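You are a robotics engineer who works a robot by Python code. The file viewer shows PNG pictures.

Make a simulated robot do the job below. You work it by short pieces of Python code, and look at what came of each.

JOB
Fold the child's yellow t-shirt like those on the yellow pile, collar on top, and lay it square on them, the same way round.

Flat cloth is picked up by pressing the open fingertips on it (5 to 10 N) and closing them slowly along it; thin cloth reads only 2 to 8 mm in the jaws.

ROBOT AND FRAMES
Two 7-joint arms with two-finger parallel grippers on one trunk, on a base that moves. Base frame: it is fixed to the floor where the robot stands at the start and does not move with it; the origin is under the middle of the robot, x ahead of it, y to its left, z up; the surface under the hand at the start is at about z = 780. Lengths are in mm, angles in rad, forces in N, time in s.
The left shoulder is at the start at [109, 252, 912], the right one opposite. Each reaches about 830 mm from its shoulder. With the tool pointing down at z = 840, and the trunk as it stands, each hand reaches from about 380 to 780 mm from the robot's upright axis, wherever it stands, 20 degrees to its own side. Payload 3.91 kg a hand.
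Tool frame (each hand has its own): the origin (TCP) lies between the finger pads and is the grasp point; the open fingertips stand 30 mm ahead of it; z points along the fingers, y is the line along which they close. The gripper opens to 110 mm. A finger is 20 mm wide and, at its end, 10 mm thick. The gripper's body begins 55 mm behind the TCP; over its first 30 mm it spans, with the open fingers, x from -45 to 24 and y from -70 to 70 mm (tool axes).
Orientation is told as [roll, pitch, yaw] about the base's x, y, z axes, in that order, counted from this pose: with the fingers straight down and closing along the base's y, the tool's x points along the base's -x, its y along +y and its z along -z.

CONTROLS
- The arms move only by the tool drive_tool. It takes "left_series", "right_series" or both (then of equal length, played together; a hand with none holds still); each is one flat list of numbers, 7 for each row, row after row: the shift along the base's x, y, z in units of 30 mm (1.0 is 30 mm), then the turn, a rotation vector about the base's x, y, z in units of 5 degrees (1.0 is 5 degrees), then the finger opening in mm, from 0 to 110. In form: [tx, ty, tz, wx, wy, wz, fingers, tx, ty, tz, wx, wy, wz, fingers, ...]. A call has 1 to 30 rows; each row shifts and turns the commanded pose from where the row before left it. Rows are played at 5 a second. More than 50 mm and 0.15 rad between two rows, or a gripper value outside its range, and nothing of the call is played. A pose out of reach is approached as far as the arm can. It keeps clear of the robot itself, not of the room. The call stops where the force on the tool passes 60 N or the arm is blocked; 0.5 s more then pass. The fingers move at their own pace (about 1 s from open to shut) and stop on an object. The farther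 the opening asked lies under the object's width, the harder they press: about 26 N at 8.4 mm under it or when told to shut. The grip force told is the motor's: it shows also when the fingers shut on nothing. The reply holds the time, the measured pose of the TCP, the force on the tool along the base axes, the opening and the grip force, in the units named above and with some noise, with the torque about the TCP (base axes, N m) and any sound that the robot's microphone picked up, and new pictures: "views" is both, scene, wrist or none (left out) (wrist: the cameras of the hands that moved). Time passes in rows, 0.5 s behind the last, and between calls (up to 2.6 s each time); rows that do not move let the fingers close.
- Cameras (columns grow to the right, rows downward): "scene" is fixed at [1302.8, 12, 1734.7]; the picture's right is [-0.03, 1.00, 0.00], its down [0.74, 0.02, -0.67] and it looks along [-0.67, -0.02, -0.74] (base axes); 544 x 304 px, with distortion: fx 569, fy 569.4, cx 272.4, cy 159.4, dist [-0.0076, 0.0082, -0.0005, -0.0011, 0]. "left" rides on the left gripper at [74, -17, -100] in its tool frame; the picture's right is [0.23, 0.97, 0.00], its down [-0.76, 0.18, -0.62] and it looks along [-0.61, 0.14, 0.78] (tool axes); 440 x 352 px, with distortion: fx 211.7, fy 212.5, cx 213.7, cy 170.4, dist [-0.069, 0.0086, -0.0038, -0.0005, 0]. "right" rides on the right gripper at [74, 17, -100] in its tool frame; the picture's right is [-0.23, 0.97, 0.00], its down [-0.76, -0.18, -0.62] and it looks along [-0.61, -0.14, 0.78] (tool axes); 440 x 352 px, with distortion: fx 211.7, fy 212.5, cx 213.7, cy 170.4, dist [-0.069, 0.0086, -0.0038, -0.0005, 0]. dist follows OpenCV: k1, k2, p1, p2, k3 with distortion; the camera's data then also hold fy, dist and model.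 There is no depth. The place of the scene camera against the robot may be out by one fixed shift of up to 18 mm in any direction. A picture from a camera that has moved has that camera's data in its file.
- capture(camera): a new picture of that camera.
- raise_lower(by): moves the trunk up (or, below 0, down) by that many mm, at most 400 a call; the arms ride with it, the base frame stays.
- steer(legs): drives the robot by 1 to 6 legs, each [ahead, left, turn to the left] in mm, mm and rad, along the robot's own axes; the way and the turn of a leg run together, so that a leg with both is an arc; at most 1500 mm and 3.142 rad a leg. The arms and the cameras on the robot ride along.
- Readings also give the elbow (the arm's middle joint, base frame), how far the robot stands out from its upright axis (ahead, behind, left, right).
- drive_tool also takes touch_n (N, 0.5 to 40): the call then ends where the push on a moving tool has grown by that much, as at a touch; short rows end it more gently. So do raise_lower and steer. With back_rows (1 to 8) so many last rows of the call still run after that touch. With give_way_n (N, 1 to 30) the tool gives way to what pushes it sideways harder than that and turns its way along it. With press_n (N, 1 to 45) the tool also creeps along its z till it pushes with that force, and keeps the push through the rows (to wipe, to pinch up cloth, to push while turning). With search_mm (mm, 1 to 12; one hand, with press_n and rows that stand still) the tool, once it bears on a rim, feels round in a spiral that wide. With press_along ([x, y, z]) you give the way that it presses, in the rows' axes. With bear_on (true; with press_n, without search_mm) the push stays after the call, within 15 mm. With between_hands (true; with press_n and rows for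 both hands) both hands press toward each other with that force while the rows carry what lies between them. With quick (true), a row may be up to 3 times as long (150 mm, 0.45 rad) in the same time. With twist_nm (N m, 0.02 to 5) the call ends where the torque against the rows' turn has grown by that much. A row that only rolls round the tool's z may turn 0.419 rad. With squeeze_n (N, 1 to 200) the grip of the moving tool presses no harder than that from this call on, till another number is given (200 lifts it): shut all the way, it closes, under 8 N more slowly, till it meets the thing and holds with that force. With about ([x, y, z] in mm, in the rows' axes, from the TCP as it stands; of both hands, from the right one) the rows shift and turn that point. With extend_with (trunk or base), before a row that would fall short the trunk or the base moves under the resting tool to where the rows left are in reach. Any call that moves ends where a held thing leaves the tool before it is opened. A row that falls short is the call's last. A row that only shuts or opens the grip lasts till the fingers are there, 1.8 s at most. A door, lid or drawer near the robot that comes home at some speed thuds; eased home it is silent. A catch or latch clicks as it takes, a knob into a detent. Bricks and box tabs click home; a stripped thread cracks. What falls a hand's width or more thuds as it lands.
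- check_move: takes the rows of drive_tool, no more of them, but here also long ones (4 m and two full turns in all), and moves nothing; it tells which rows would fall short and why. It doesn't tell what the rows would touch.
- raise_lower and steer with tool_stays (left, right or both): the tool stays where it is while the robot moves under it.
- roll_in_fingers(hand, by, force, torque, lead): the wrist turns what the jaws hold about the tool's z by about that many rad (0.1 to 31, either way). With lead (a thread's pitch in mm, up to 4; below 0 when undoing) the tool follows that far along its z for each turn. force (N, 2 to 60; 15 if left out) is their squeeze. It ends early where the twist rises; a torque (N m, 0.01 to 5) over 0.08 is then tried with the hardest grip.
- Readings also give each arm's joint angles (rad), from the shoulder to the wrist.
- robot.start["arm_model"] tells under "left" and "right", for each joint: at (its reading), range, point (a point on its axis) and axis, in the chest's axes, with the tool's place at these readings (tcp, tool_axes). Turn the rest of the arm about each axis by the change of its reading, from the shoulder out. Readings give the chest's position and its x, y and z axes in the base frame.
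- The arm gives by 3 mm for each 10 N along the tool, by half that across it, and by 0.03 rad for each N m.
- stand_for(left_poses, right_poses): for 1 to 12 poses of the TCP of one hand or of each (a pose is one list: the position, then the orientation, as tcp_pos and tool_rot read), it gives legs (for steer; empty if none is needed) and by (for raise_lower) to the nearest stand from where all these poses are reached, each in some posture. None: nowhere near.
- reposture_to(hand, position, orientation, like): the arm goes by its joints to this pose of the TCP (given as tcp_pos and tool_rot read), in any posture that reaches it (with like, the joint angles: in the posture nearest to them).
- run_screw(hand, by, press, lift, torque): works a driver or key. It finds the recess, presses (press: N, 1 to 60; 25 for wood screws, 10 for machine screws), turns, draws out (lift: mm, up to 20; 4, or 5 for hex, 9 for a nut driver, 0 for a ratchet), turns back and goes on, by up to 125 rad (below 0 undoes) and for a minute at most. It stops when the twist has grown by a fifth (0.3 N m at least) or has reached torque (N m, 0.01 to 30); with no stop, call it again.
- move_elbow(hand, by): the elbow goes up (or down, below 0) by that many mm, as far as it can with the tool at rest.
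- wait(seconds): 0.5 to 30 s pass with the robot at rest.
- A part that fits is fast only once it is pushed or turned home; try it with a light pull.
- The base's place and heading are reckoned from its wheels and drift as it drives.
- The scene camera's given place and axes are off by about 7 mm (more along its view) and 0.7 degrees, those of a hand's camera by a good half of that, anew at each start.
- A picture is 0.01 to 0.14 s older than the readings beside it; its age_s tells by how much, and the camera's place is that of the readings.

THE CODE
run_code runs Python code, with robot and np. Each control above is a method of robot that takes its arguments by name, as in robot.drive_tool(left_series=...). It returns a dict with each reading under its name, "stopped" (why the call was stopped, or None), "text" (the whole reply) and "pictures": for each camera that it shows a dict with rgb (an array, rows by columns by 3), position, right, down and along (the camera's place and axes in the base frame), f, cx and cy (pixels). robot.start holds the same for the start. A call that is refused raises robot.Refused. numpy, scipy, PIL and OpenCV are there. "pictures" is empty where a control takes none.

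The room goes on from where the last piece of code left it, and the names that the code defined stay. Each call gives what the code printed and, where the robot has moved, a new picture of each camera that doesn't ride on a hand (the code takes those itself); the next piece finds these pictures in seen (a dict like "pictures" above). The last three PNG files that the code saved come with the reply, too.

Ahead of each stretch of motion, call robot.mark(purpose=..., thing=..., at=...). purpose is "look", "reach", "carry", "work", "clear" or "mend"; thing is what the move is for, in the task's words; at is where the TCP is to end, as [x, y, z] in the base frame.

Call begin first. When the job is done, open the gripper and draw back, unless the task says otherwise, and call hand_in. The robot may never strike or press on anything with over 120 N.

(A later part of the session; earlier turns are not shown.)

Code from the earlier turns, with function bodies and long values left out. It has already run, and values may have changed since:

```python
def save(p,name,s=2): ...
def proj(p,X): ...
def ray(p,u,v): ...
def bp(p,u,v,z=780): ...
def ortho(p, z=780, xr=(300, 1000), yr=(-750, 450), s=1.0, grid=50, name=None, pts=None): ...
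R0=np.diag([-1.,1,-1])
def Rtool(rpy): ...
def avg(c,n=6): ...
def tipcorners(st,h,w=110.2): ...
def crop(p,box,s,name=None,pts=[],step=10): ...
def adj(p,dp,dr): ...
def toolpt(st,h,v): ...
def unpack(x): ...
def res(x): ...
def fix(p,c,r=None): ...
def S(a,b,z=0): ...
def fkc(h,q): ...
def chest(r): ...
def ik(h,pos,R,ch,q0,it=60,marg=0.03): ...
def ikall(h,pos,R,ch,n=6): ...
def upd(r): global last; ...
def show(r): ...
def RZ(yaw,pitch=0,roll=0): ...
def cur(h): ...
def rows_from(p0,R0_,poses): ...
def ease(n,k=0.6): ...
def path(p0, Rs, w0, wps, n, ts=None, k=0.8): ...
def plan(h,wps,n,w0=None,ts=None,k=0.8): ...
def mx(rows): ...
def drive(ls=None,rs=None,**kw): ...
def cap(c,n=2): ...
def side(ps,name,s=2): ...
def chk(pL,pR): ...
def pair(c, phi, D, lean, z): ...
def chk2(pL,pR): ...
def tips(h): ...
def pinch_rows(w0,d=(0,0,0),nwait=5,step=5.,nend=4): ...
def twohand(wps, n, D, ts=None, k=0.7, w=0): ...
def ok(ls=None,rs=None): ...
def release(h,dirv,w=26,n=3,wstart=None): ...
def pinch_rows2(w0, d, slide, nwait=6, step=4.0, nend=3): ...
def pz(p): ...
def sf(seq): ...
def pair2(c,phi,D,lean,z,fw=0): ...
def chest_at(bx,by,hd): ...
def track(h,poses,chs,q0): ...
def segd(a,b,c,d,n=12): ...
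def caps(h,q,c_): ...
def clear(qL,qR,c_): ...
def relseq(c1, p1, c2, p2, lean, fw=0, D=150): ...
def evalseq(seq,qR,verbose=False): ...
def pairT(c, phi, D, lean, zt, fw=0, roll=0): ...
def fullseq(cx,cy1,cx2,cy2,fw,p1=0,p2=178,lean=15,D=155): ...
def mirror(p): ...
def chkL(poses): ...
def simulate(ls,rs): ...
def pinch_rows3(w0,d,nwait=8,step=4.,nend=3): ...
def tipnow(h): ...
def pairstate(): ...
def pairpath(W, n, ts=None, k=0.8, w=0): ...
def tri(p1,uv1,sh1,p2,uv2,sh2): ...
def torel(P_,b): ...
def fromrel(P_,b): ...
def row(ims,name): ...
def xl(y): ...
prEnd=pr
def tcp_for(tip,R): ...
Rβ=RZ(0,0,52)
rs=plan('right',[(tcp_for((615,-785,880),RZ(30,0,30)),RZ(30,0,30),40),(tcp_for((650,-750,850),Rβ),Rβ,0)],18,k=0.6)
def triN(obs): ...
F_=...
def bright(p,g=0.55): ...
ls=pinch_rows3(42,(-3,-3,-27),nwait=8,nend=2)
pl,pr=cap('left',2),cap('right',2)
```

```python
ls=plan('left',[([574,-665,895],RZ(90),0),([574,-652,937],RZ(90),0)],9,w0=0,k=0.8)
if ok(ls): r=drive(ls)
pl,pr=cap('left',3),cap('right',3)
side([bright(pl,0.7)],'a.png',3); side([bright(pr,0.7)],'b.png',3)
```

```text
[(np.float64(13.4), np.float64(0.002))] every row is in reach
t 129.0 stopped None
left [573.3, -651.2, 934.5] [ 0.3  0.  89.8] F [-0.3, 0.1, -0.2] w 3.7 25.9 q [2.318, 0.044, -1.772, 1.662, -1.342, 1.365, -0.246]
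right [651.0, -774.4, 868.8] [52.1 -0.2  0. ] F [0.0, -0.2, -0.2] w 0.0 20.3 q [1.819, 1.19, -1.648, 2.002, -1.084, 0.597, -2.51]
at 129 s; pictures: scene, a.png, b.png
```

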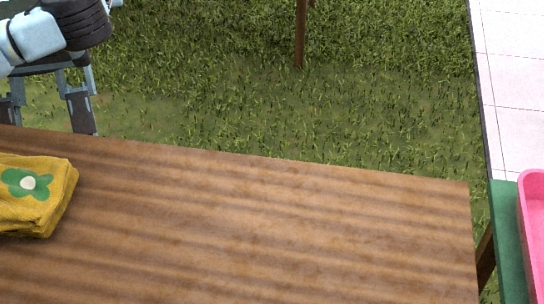

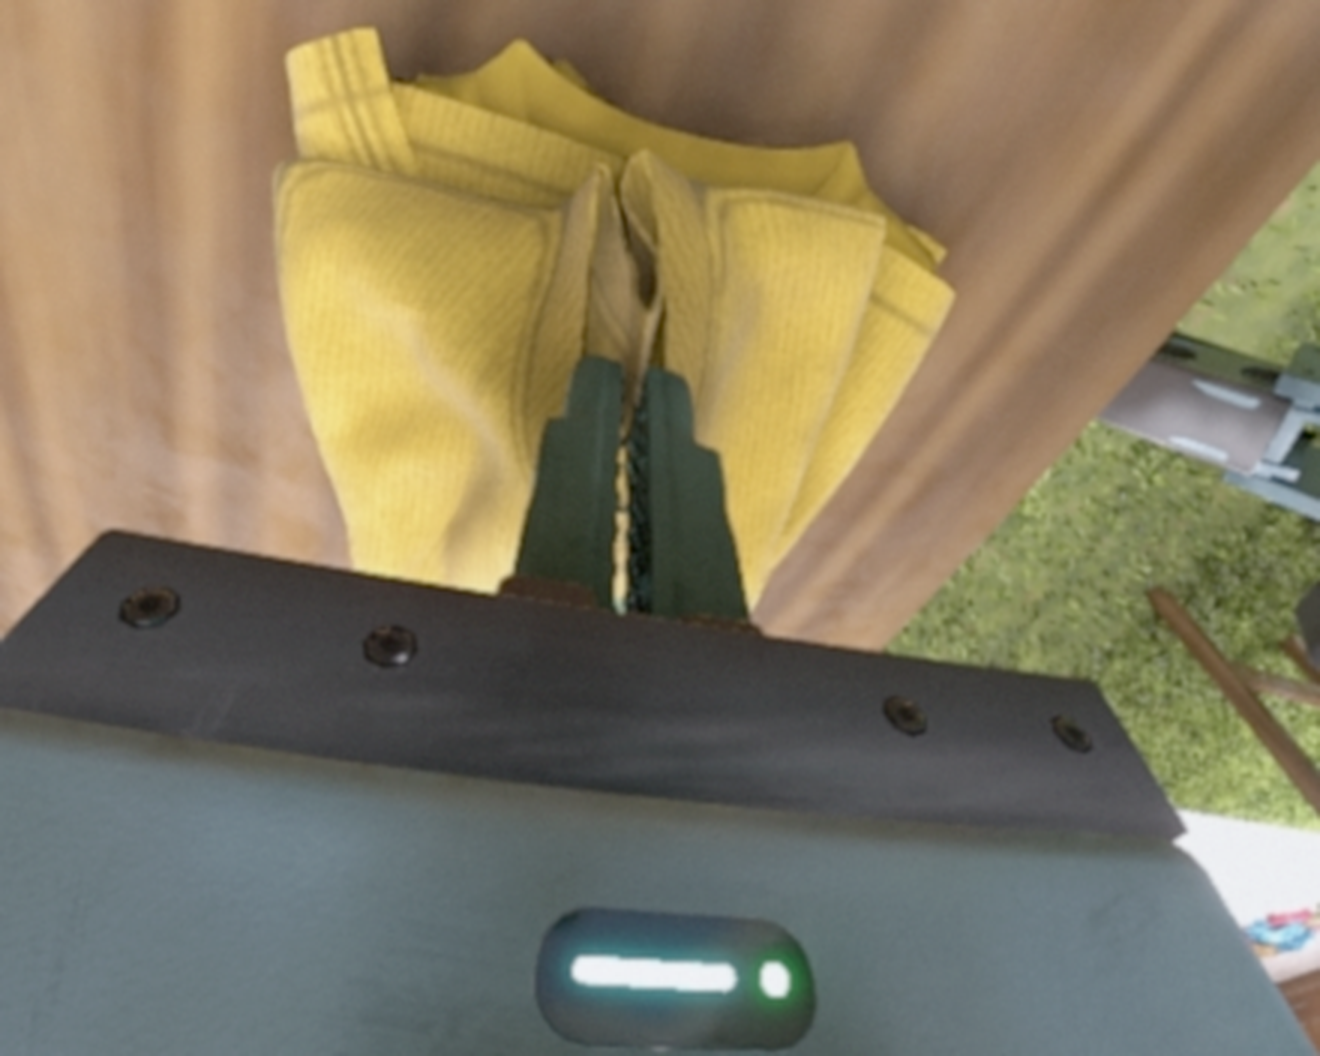

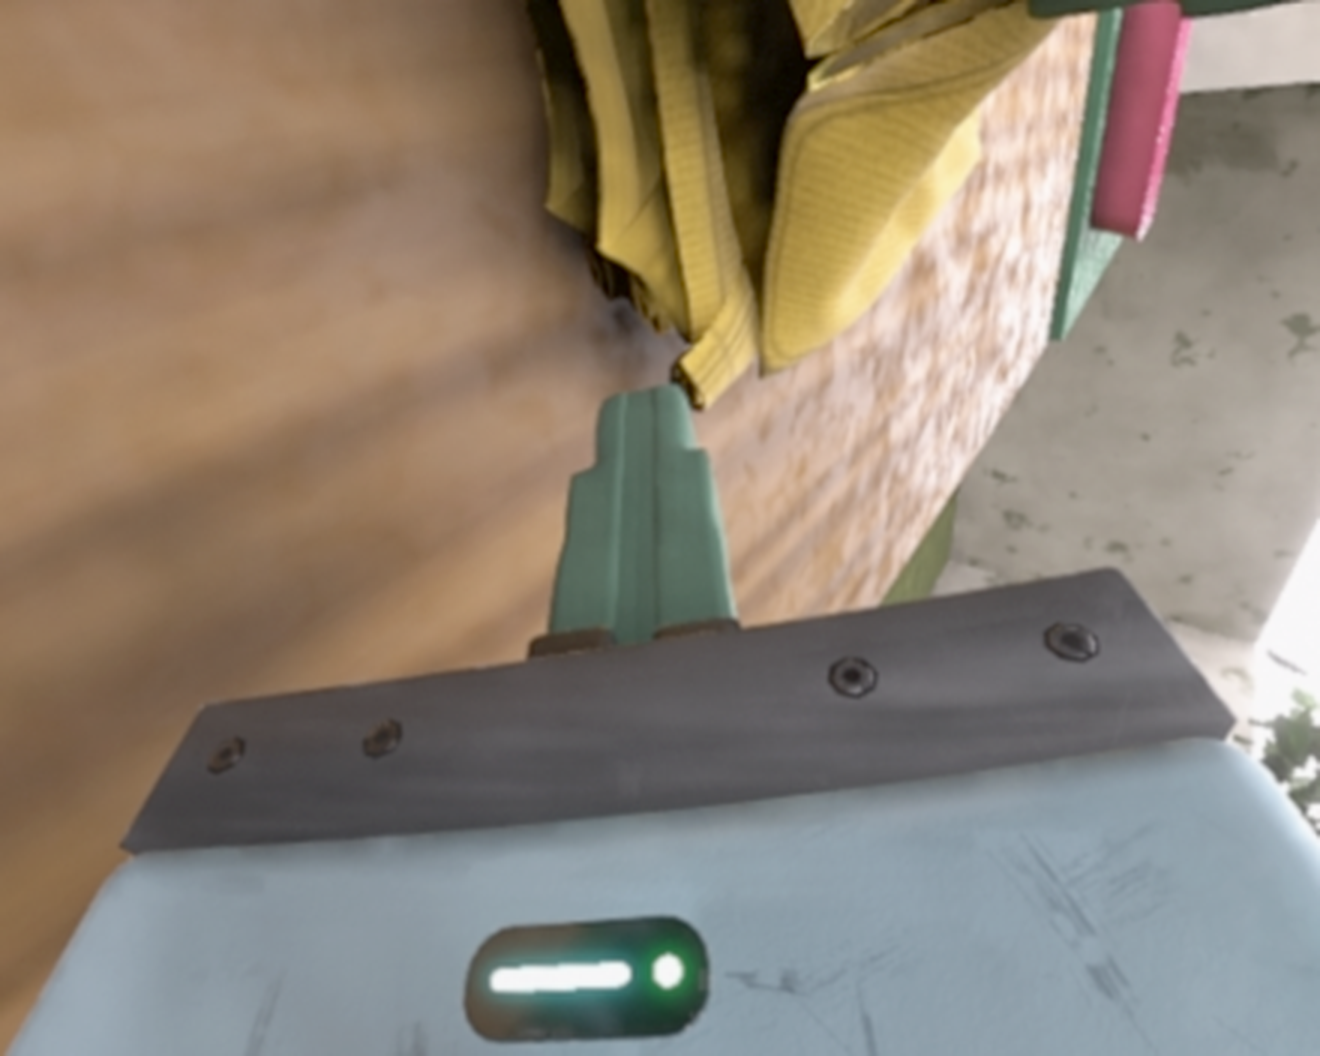

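```python
plB,prB=pl,pr
ortho(bright(pl,0.8),z=828,name='c.png',s=3.5,xr=(420,740),yr=(-750,-480),grid=25)
crop(bright(pr,0.5),(170,0,350,150),7,'a.png')
print(triN([(pl,(93,56)),(pr,(255,124))]))
print(triN([(pl,(236,65)),(prB,(264,35))]))
print(bp(pl,294,72,835),bp(pl,294,72,845),bp(pl,318,97,828))
```

```text
(array([ 683.5, -664.6,  829.4]), [1.5, 1.5])
(array([ 579.9, -696.3,  870.9]), [17.3, 17.3])
[ 505.628 -691.241  835.   ] [ 509.74 -692.8   845.  ] [ 468.807 -674.385  828.   ]
at 129 s; pictures: c.png, a.png
```

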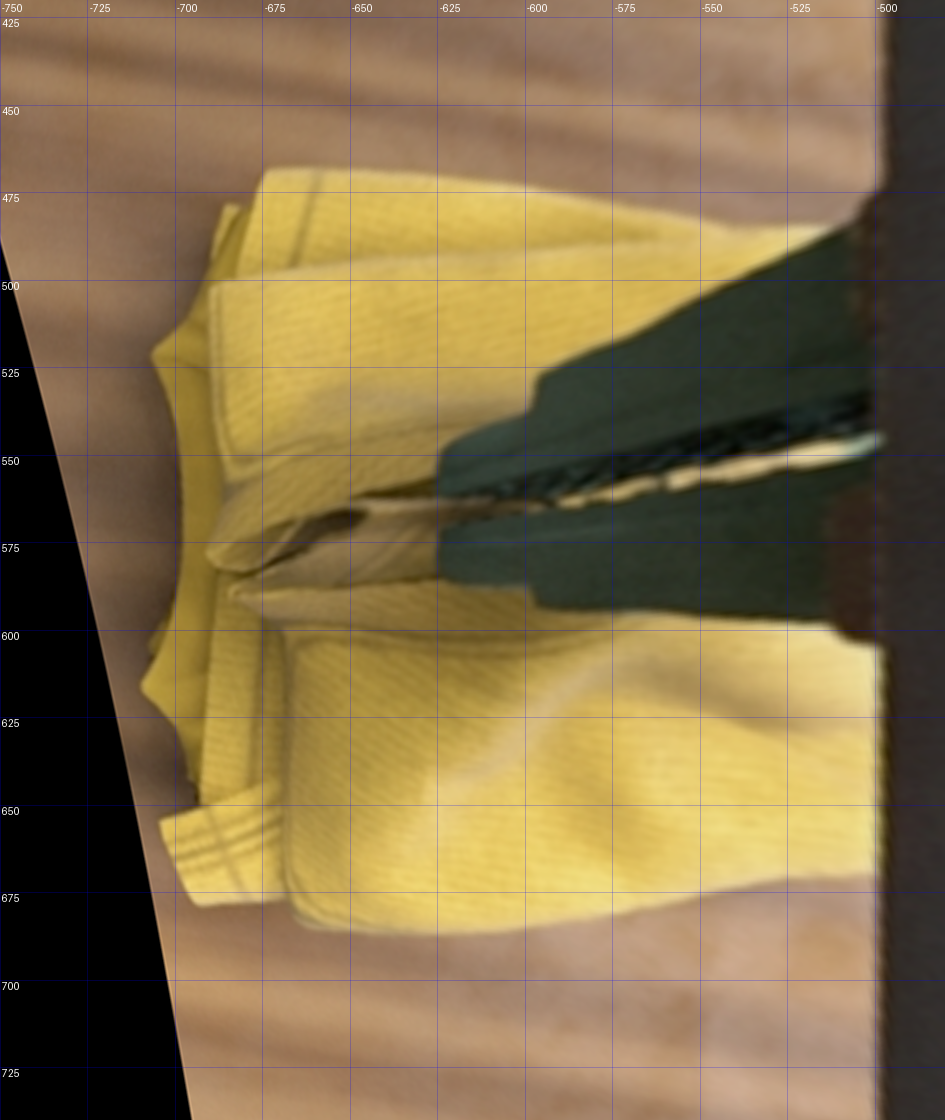

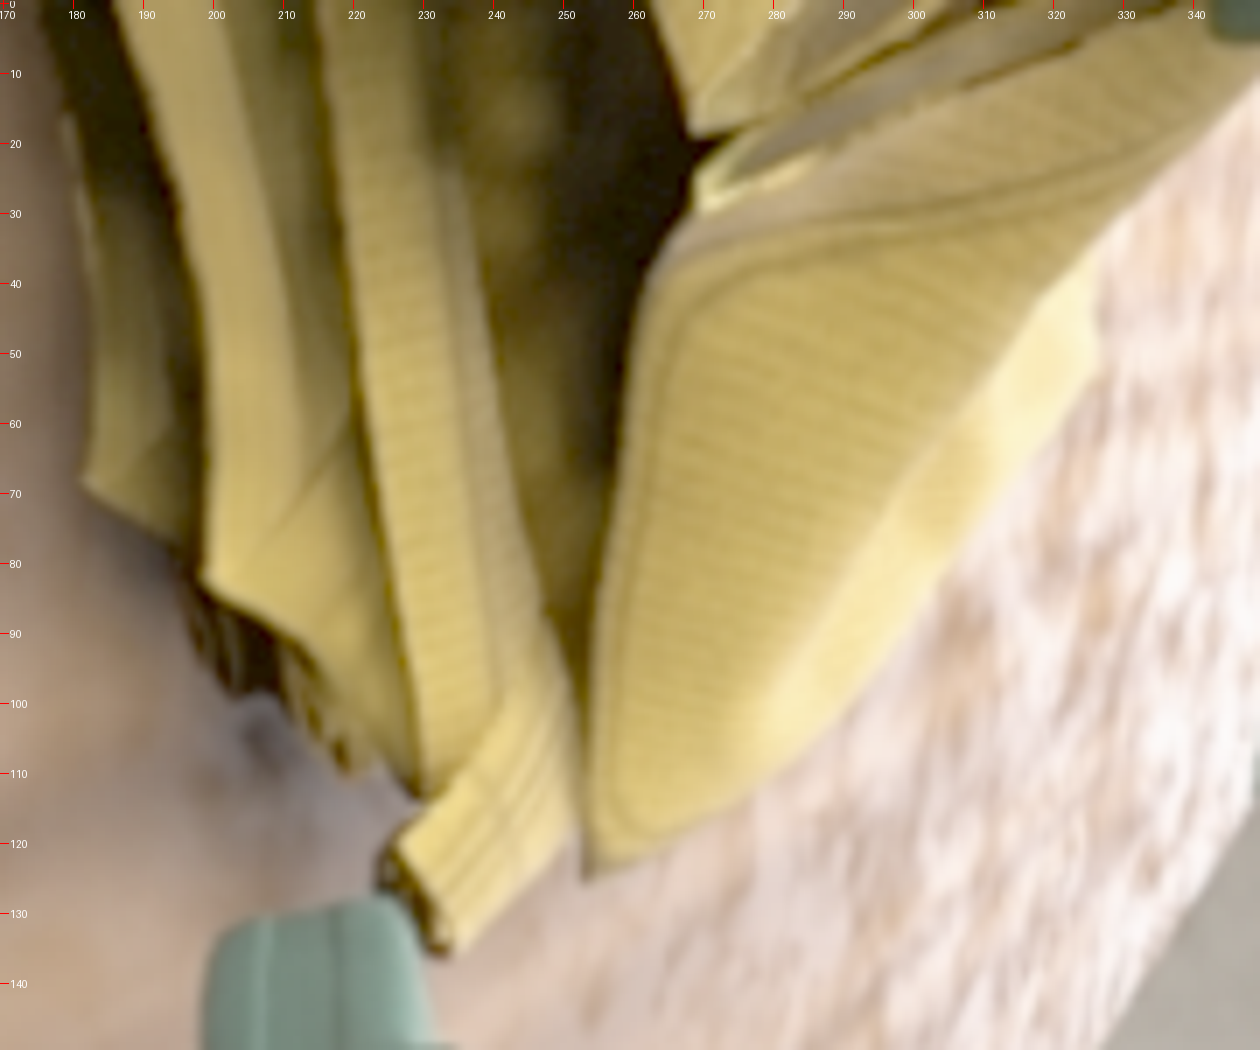

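```python
ls=plan('left',[([570,-628,980],RZ(90),0)],7,w0=0,k=0.9)
if ok(ls): r=drive(ls)
pl,pr=cap('left',3),cap('right',5)
side([bright(pl,0.7)],'a.png',3)
crop(bright(pr,0.45),(170,0,400,160),7,'b.png')
ortho(bright(pl,0.8),z=828,name='c.png',s=3.5,xr=(420,740),yr=(-730,-440),grid=25)
```

```text
[(np.float64(11.0), np.float64(0.001))] every row is in reach
t 130.9 stopped None
left [570.8, -628.3, 980.2] [-0.3  0.  89.8] F [0.1, 0.2, -0.4] w 3.7 26.5 q [2.398, 0.122, -1.726, 1.71, -1.274, 1.417, -0.272]
right [650.9, -774.4, 868.8] [52.1 -0.2  0. ] F [-0.1, -0.5, -0.1] w 0.0 20.0 q [1.82, 1.19, -1.648, 2.004, -1.084, 0.599, -2.508]
at 131 s; pictures: scene, a.png, b.png, c.png
```

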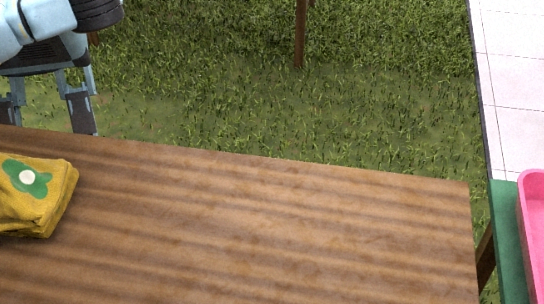

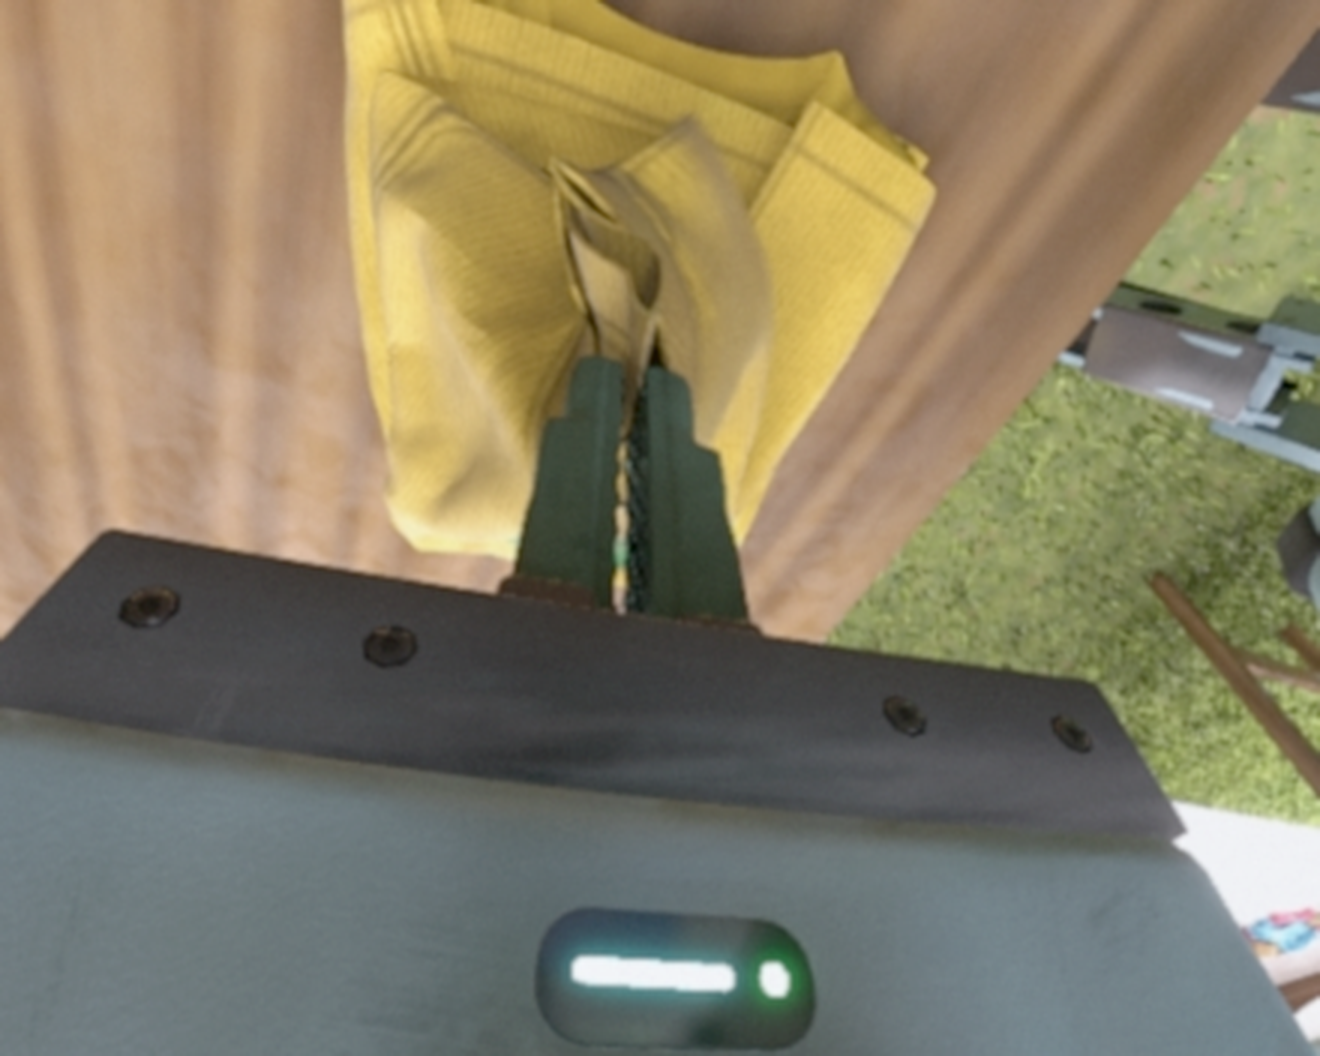

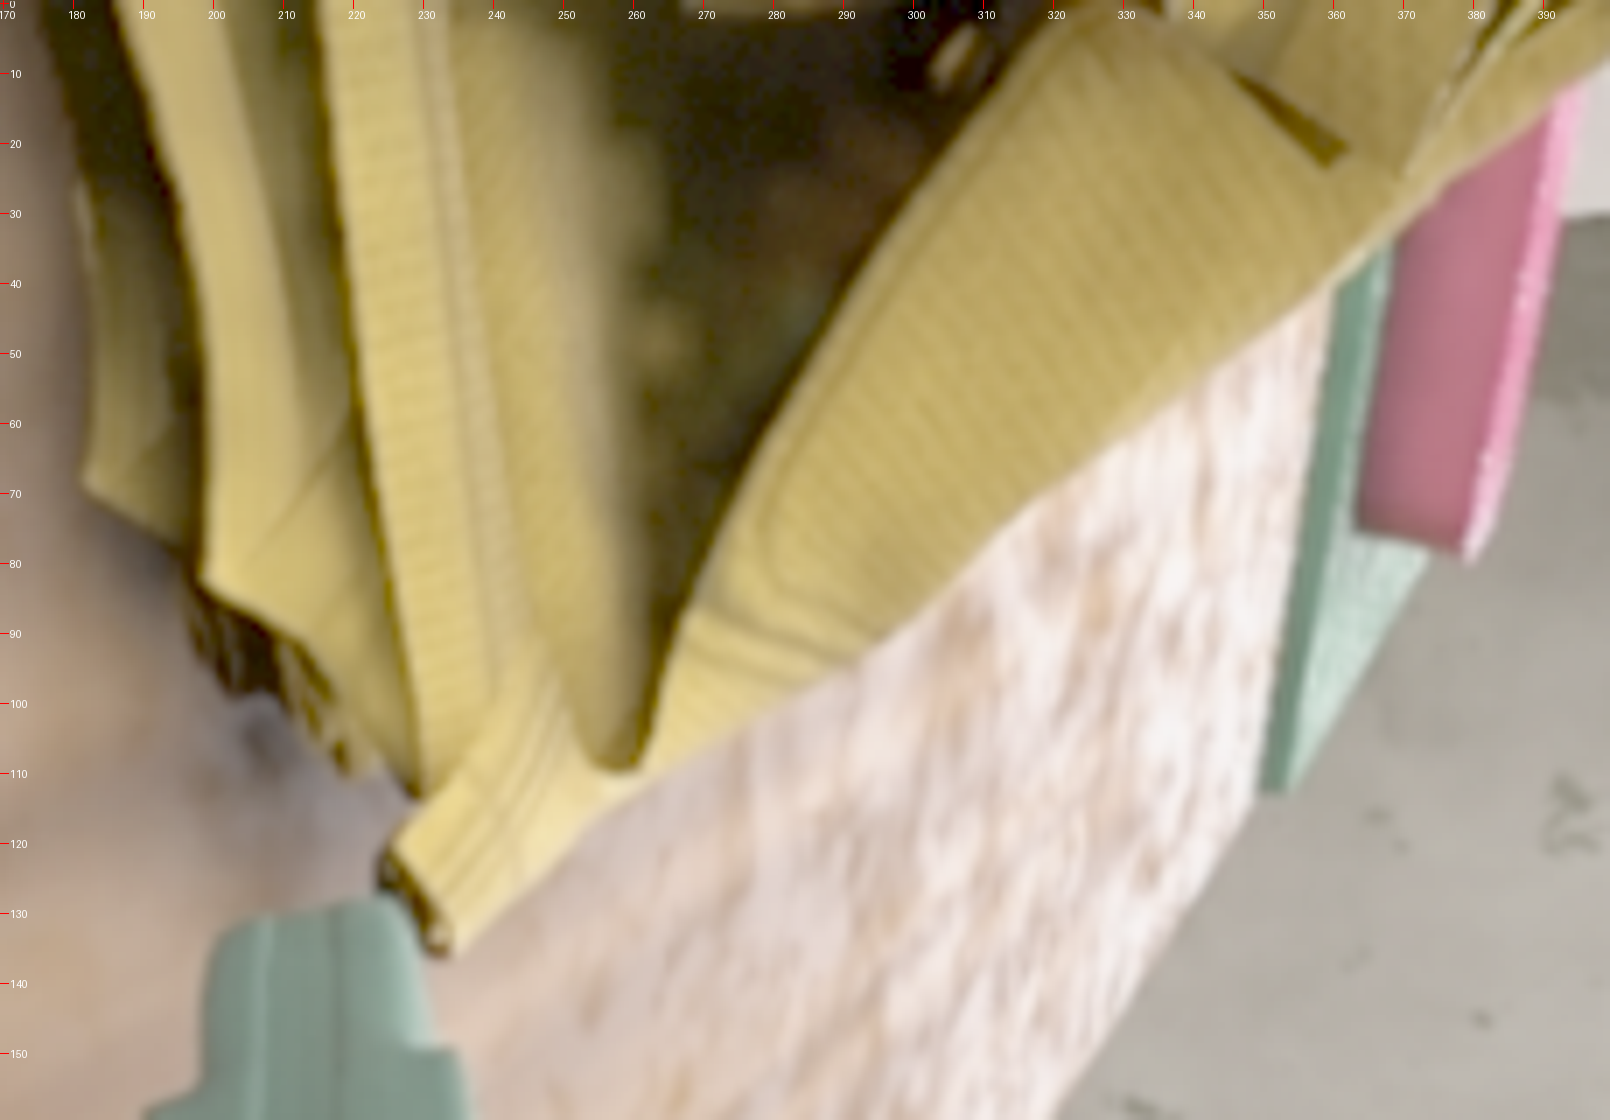

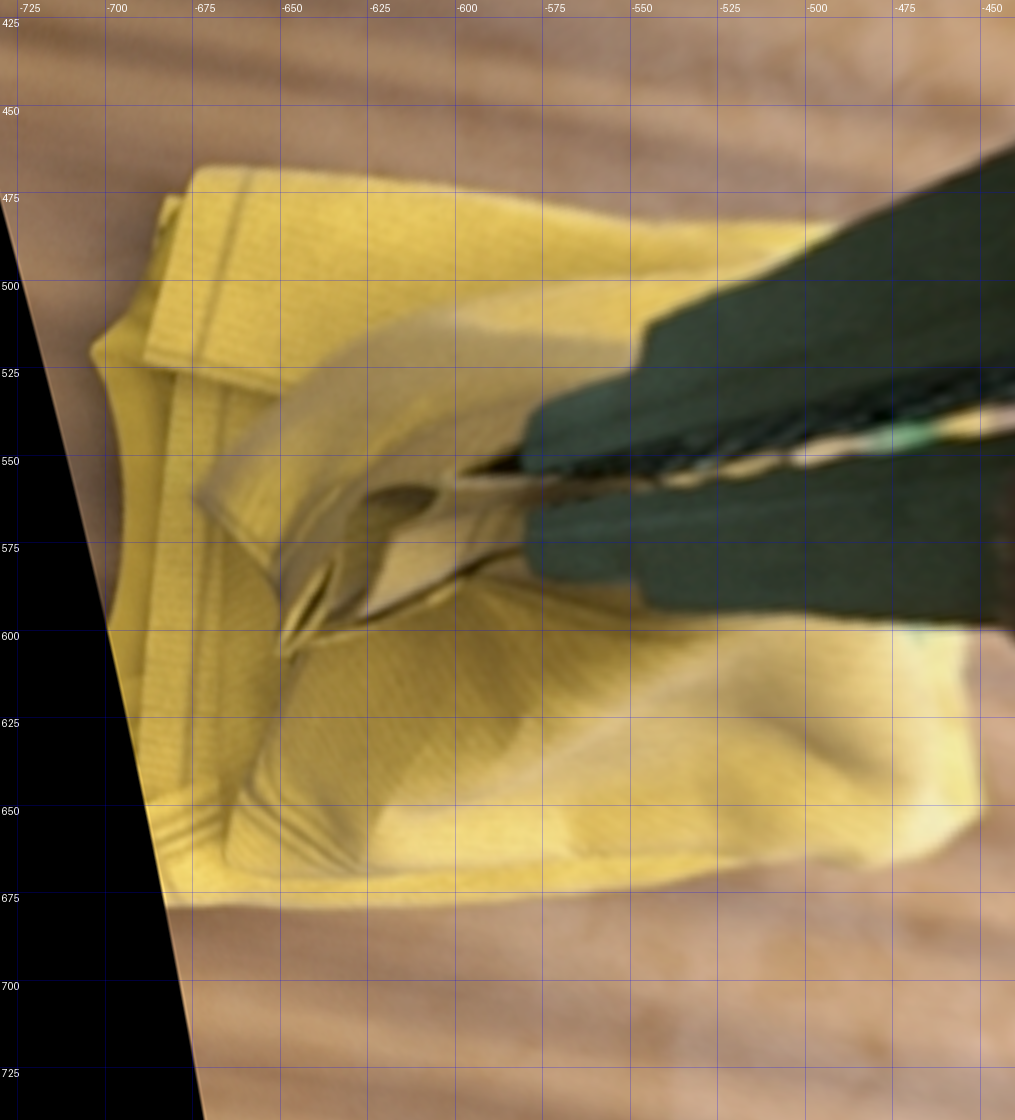

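```python
plC,prC=pl,pr
print('seam',triN([(pl,(146.7,36)),(pr,(268,87))]))
print('neck base',triN([(pl,(184,58)),(pr,(326,2))]))
print('fold',triN([(pl,(127.5,24)),(pr,(259,109))]))
for uv in((251,102),(243,85),(238,50),(234,10)): print('sleeve edge',bp(pr,*uv,828).round(1))
for z in(840,860,880): print('near corner',bp(pl,230,39.3,z).round(0))
ls=None
rs=plan('right',[(tcp_for((622,-705,850),Rβ),Rβ,0),(tcp_for((612,-665,847),Rβ),Rβ,0),(tcp_for((622,-646,845),Rβ),Rβ,0)],12,w0=0,k=0.7)
ok(None,rs)
print(robot.check_move(right_series=rows_from(*cur('right'),[(tcp_for(t,Rβ),Rβ,0) for t in((622,-646,845),(622,-646,834),(545,-646,834),(545,-720,850))]))['text'])
```

```text
seam (array([ 643.4, -661.8,  846.8]), [2.0, 2.0])
neck base (array([ 593.4, -659.6,  894.4]), [6.1, 6.1])
fold (array([ 664.2, -666.9,  837.8]), [1.7, 1.7])
sleeve edge [ 660.4 -664.4  828. ]
sleeve edge [ 639.3 -674.2  828. ]
sleeve edge [ 609.1 -674.1  828. ]
sleeve edge [ 580.2 -671.3  828. ]
near corner [ 563. -675.  840.]
near corner [ 564. -677.  860.]
near corner [ 566. -679.  880.]
[(np.float64(13.9), np.float64(0.001))] every row is in reach
every row is in reach
at 131 s; pictures: scene
```

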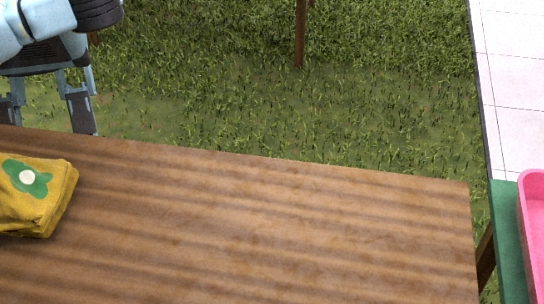

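```python
rs=plan('right',[(tcp_for((620,-708,850),Rβ),Rβ,0),(tcp_for((612,-672,847),Rβ),Rβ,0),(tcp_for((622,-651,845),Rβ),Rβ,0)],12,w0=0,k=0.7)
robot.mark(purpose='mend',thing="far sleeve inside the folded yellow t-shirt",at=[550.,-675.,854.])
if ok(None,rs): r=drive(None,rs)
pl,pr=cap('left',2),cap('right',3)
side([bright(pl,0.7)],'a.png',3); side([bright(pr,0.5)],'b.png',3)
```

```text
[(np.float64(13.3), np.float64(0.001))] every row is in reach
t 134.2 stopped None
left [570.8, -628.4, 979.9] [-0.3  0.  89.8] F [0.2, 0.2, -0.5] w 3.7 25.8 q [2.396, 0.12, -1.728, 1.71, -1.276, 1.415, -0.272]
right [622.2, -674.3, 863.3] [52.1  0.3  0. ] F [0.0, -0.2, -0.5] w 0.0 20.6 q [1.895, 0.941, -1.765, 2.051, -1.494, 0.443, -1.983]
at 134 s; pictures: scene, a.png, b.png
```

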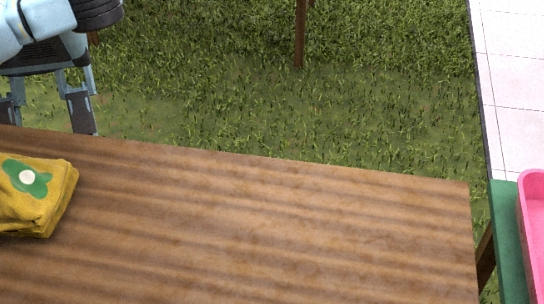

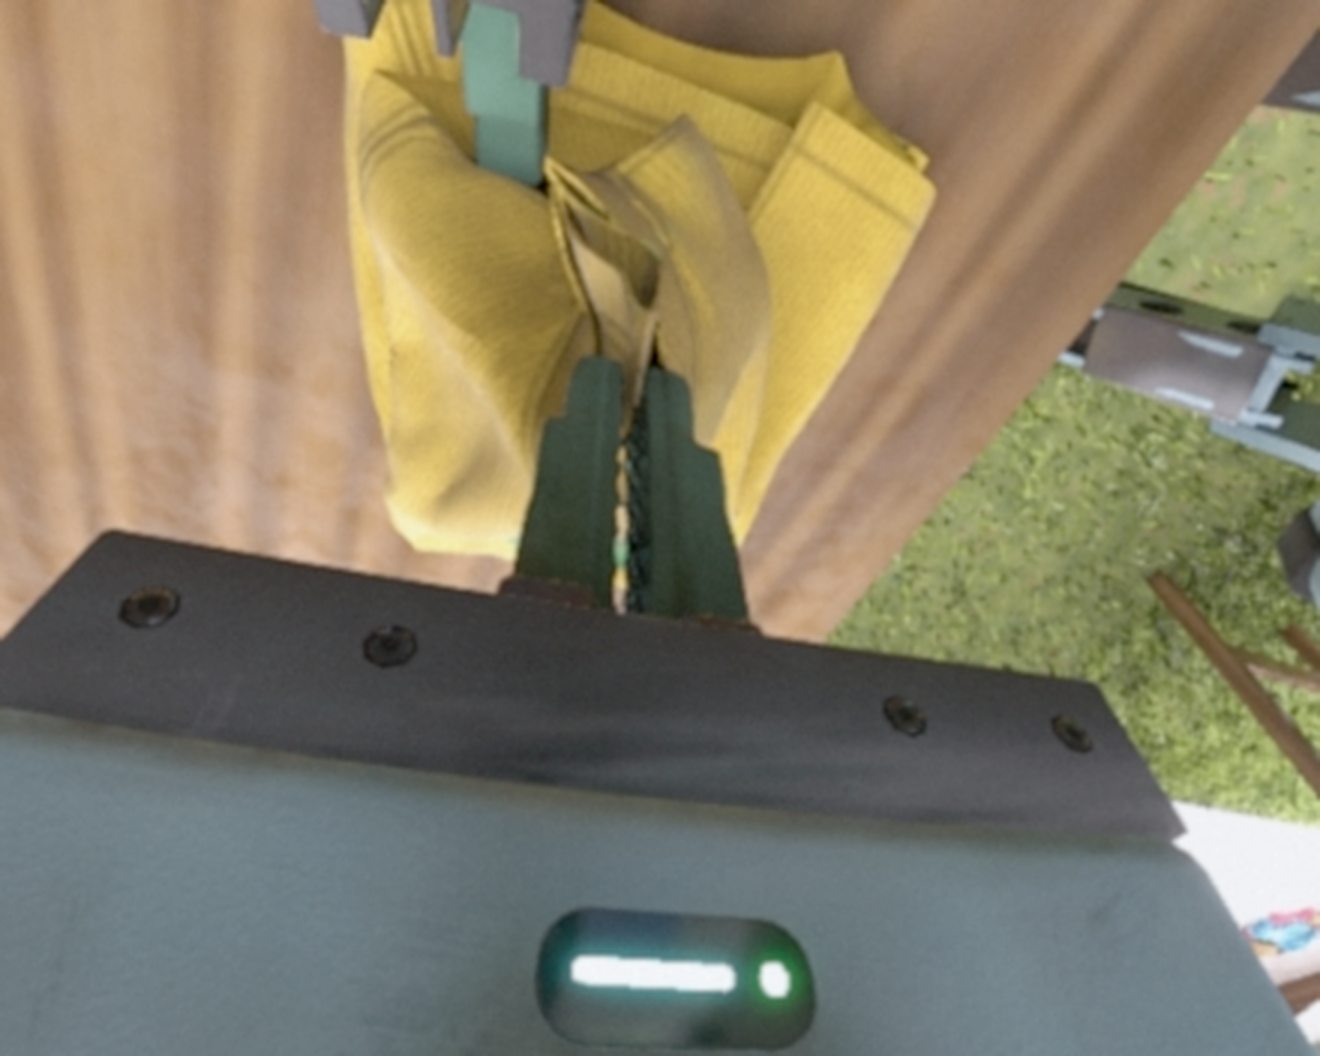

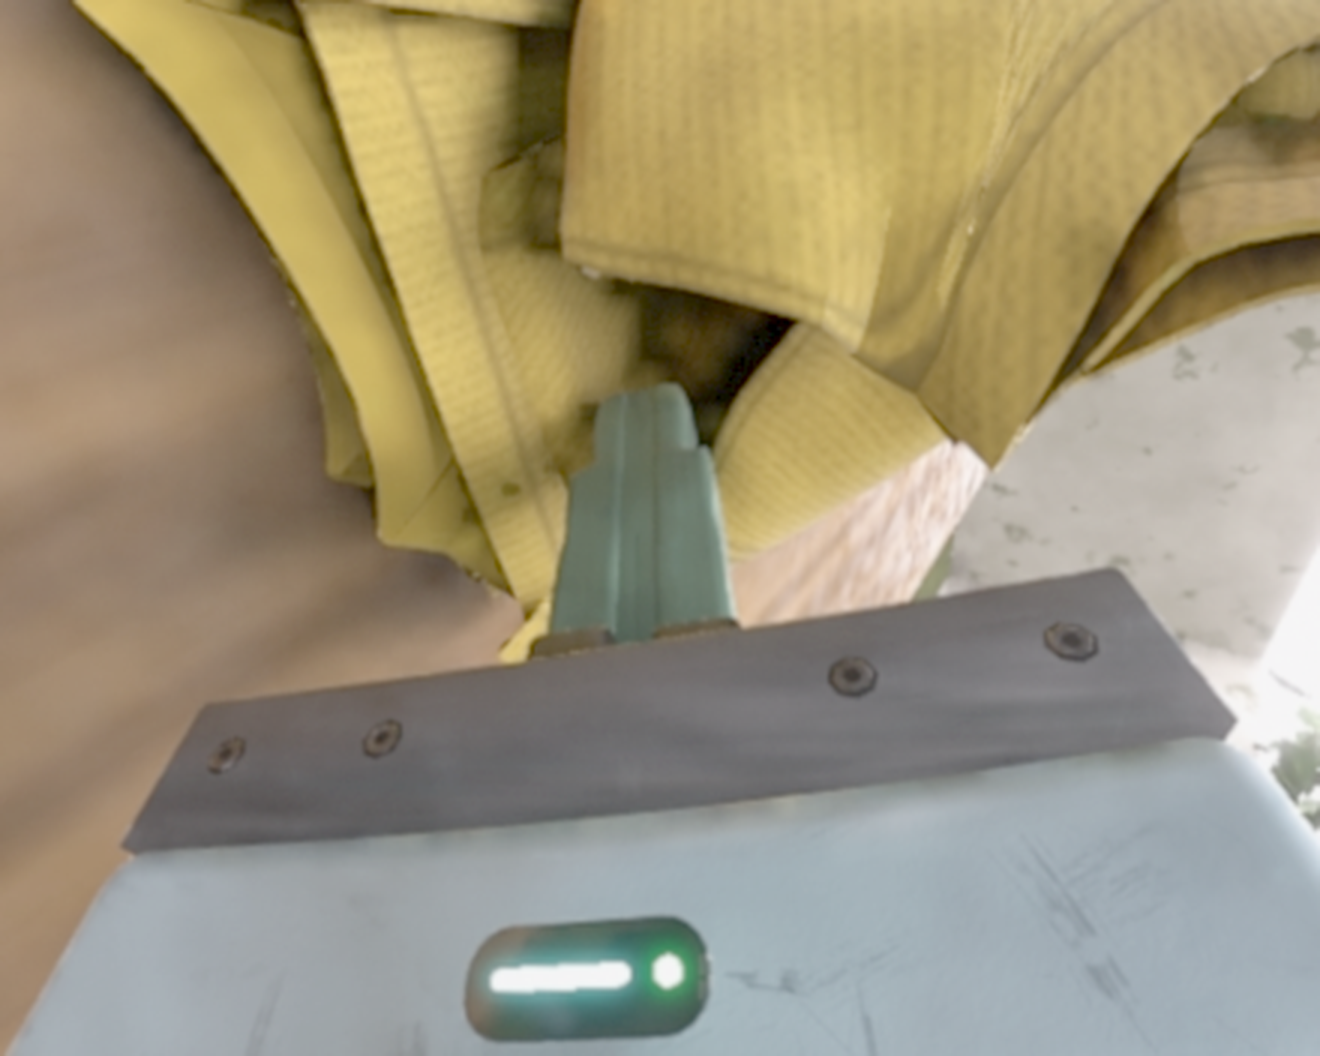

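```python
def drag_rows(down,vec,n,nwait=5):
    rows=[]
    for i in range(nwait): rows+=[0,0,(-down/2/30 if i<2 else 0),0,0,0,0]
    for i in range(n): rows+=list(np.array(vec,float)/n/30)+[0,0,0,0]
    return [float(v) for v in rows]
r=drive(None,drag_rows(8,(-38,3,0),8,nwait=6),press_n=2.5,press_along=[0,0,-1])
print(tipnow('right'))
pl,pr=cap('left',2),cap('right',3)
side([bright(pl,0.7)],'a.png',3); side([bright(pr,0.5)],'b.png',3)
ortho(bright(pl,0.8),z=828,name='c.png',s=3.5,xr=(420,740),yr=(-730,-440),grid=25)
```

```text
t 137.3 stopped None
left [570.7, -628.4, 979.9] [-0.3  0.  89.8] F [0.3, 0.2, -0.3] w 3.7 25.7 q [2.396, 0.12, -1.728, 1.71, -1.276, 1.415, -0.272]
right [584.5, -671.5, 849.8] [52.3  0.1  0. ] F [1.8, -0.5, 2.7] w 0.0 20.4 q [1.847, 0.951, -1.785, 2.159, -1.789, 0.41, -1.724]
[ 584.463 -647.76   831.459]
at 138 s; pictures: scene, a.png, b.png, c.png
```

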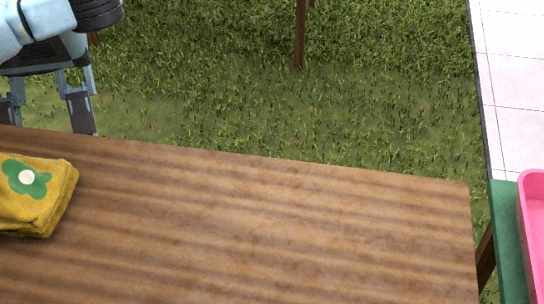

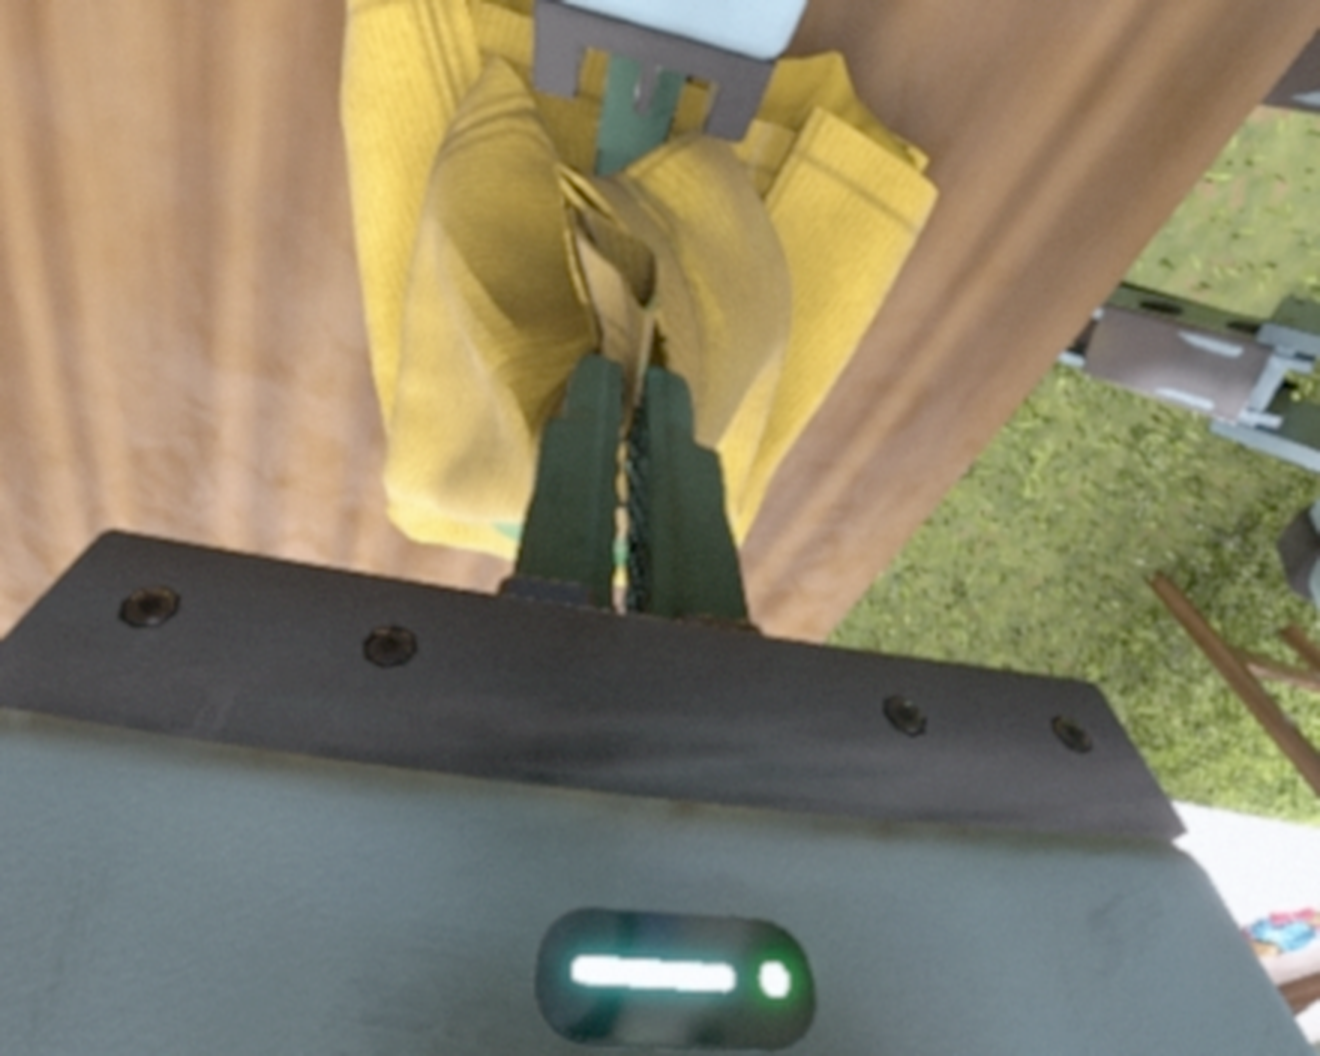

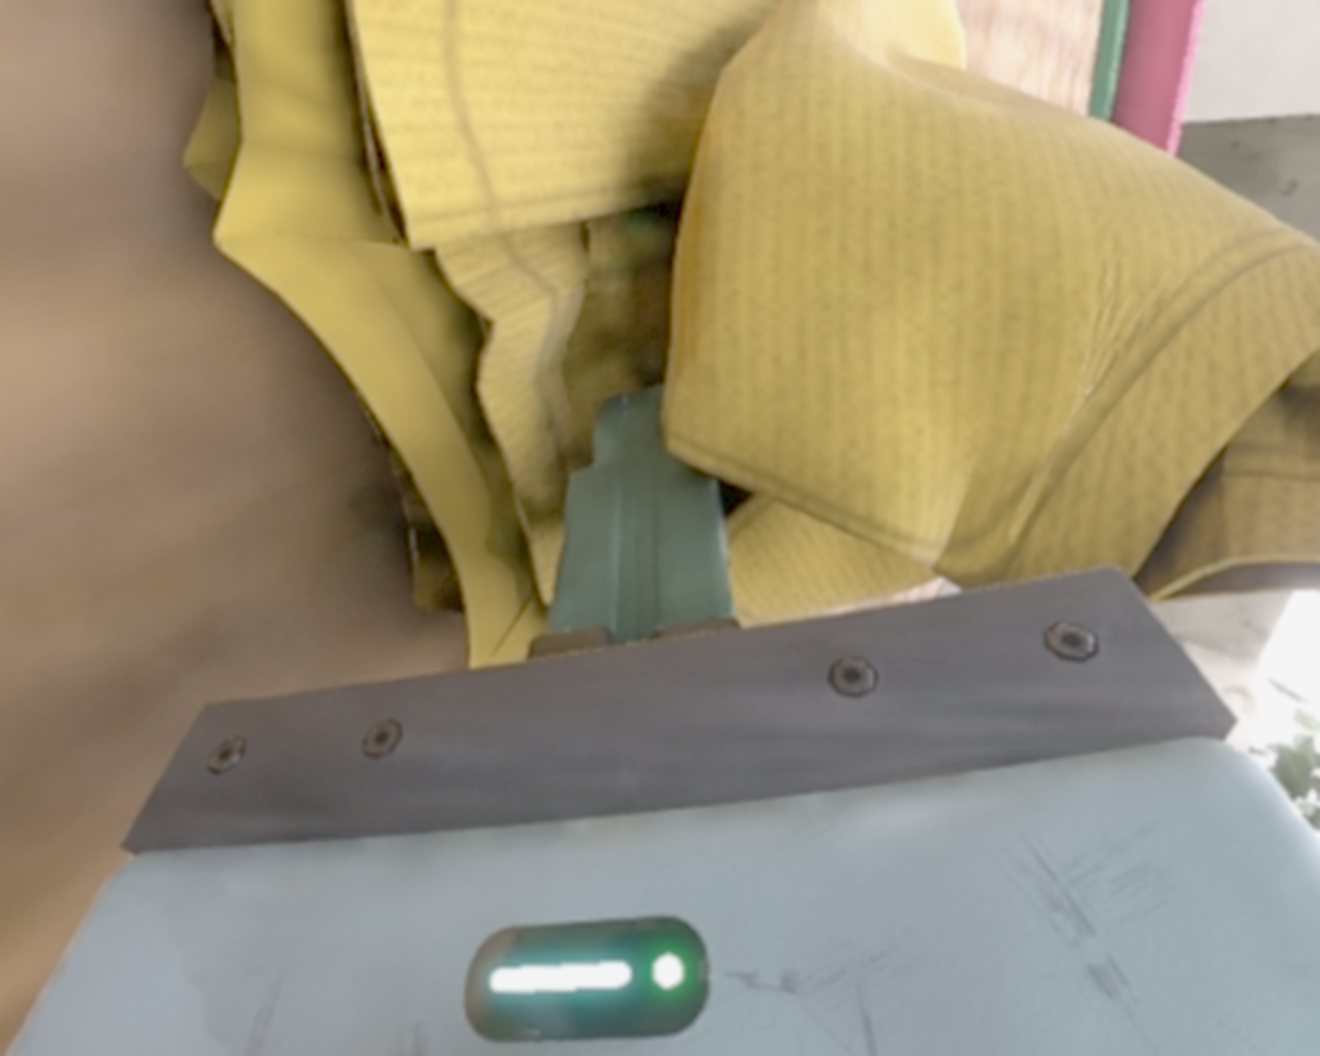

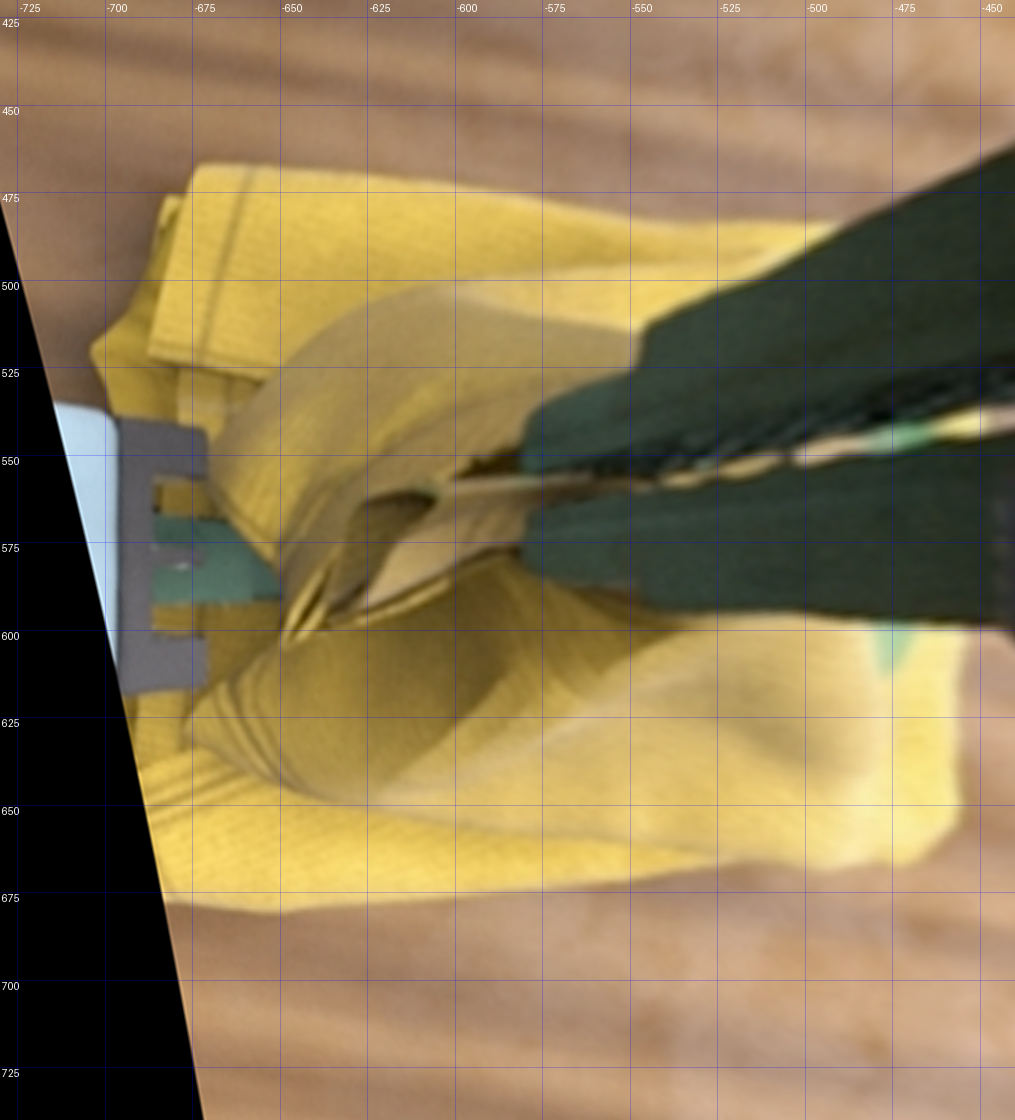

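```python
rows=[-1/30,0,1.3/30,0,0,0,0]+[v for i in range(6) for v in(-27/6/30,0.8/30,0,0,0,0,0)]
r=drive(None,[float(v) for v in rows]); print(tipnow('right'))
pl,pr=cap('left',2),cap('right',3)
side([bright(pl,0.7)],'a.png',3); side([bright(pr,0.5)],'b.png',3)
ortho(bright(pl,0.8),z=828,name='c.png',s=3.5,xr=(420,740),yr=(-730,-440),grid=25)
```

```text
t 139.3 stopped None
left [570.8, -628.4, 979.9] [-0.3  0.  89.8] F [0.2, 0.2, -0.4] w 3.7 26.1 q [2.396, 0.12, -1.728, 1.709, -1.276, 1.415, -0.272]
right [556.3, -666.1, 850.9] [52.2  0.3  0.1] F [0.6, -0.4, 0.2] w 0.0 20.1 q [1.787, 0.951, -1.742, 2.244, -1.99, 0.456, -1.534]
[ 556.161 -642.397  832.512]
at 140 s; pictures: scene, a.png, b.png, c.png
```

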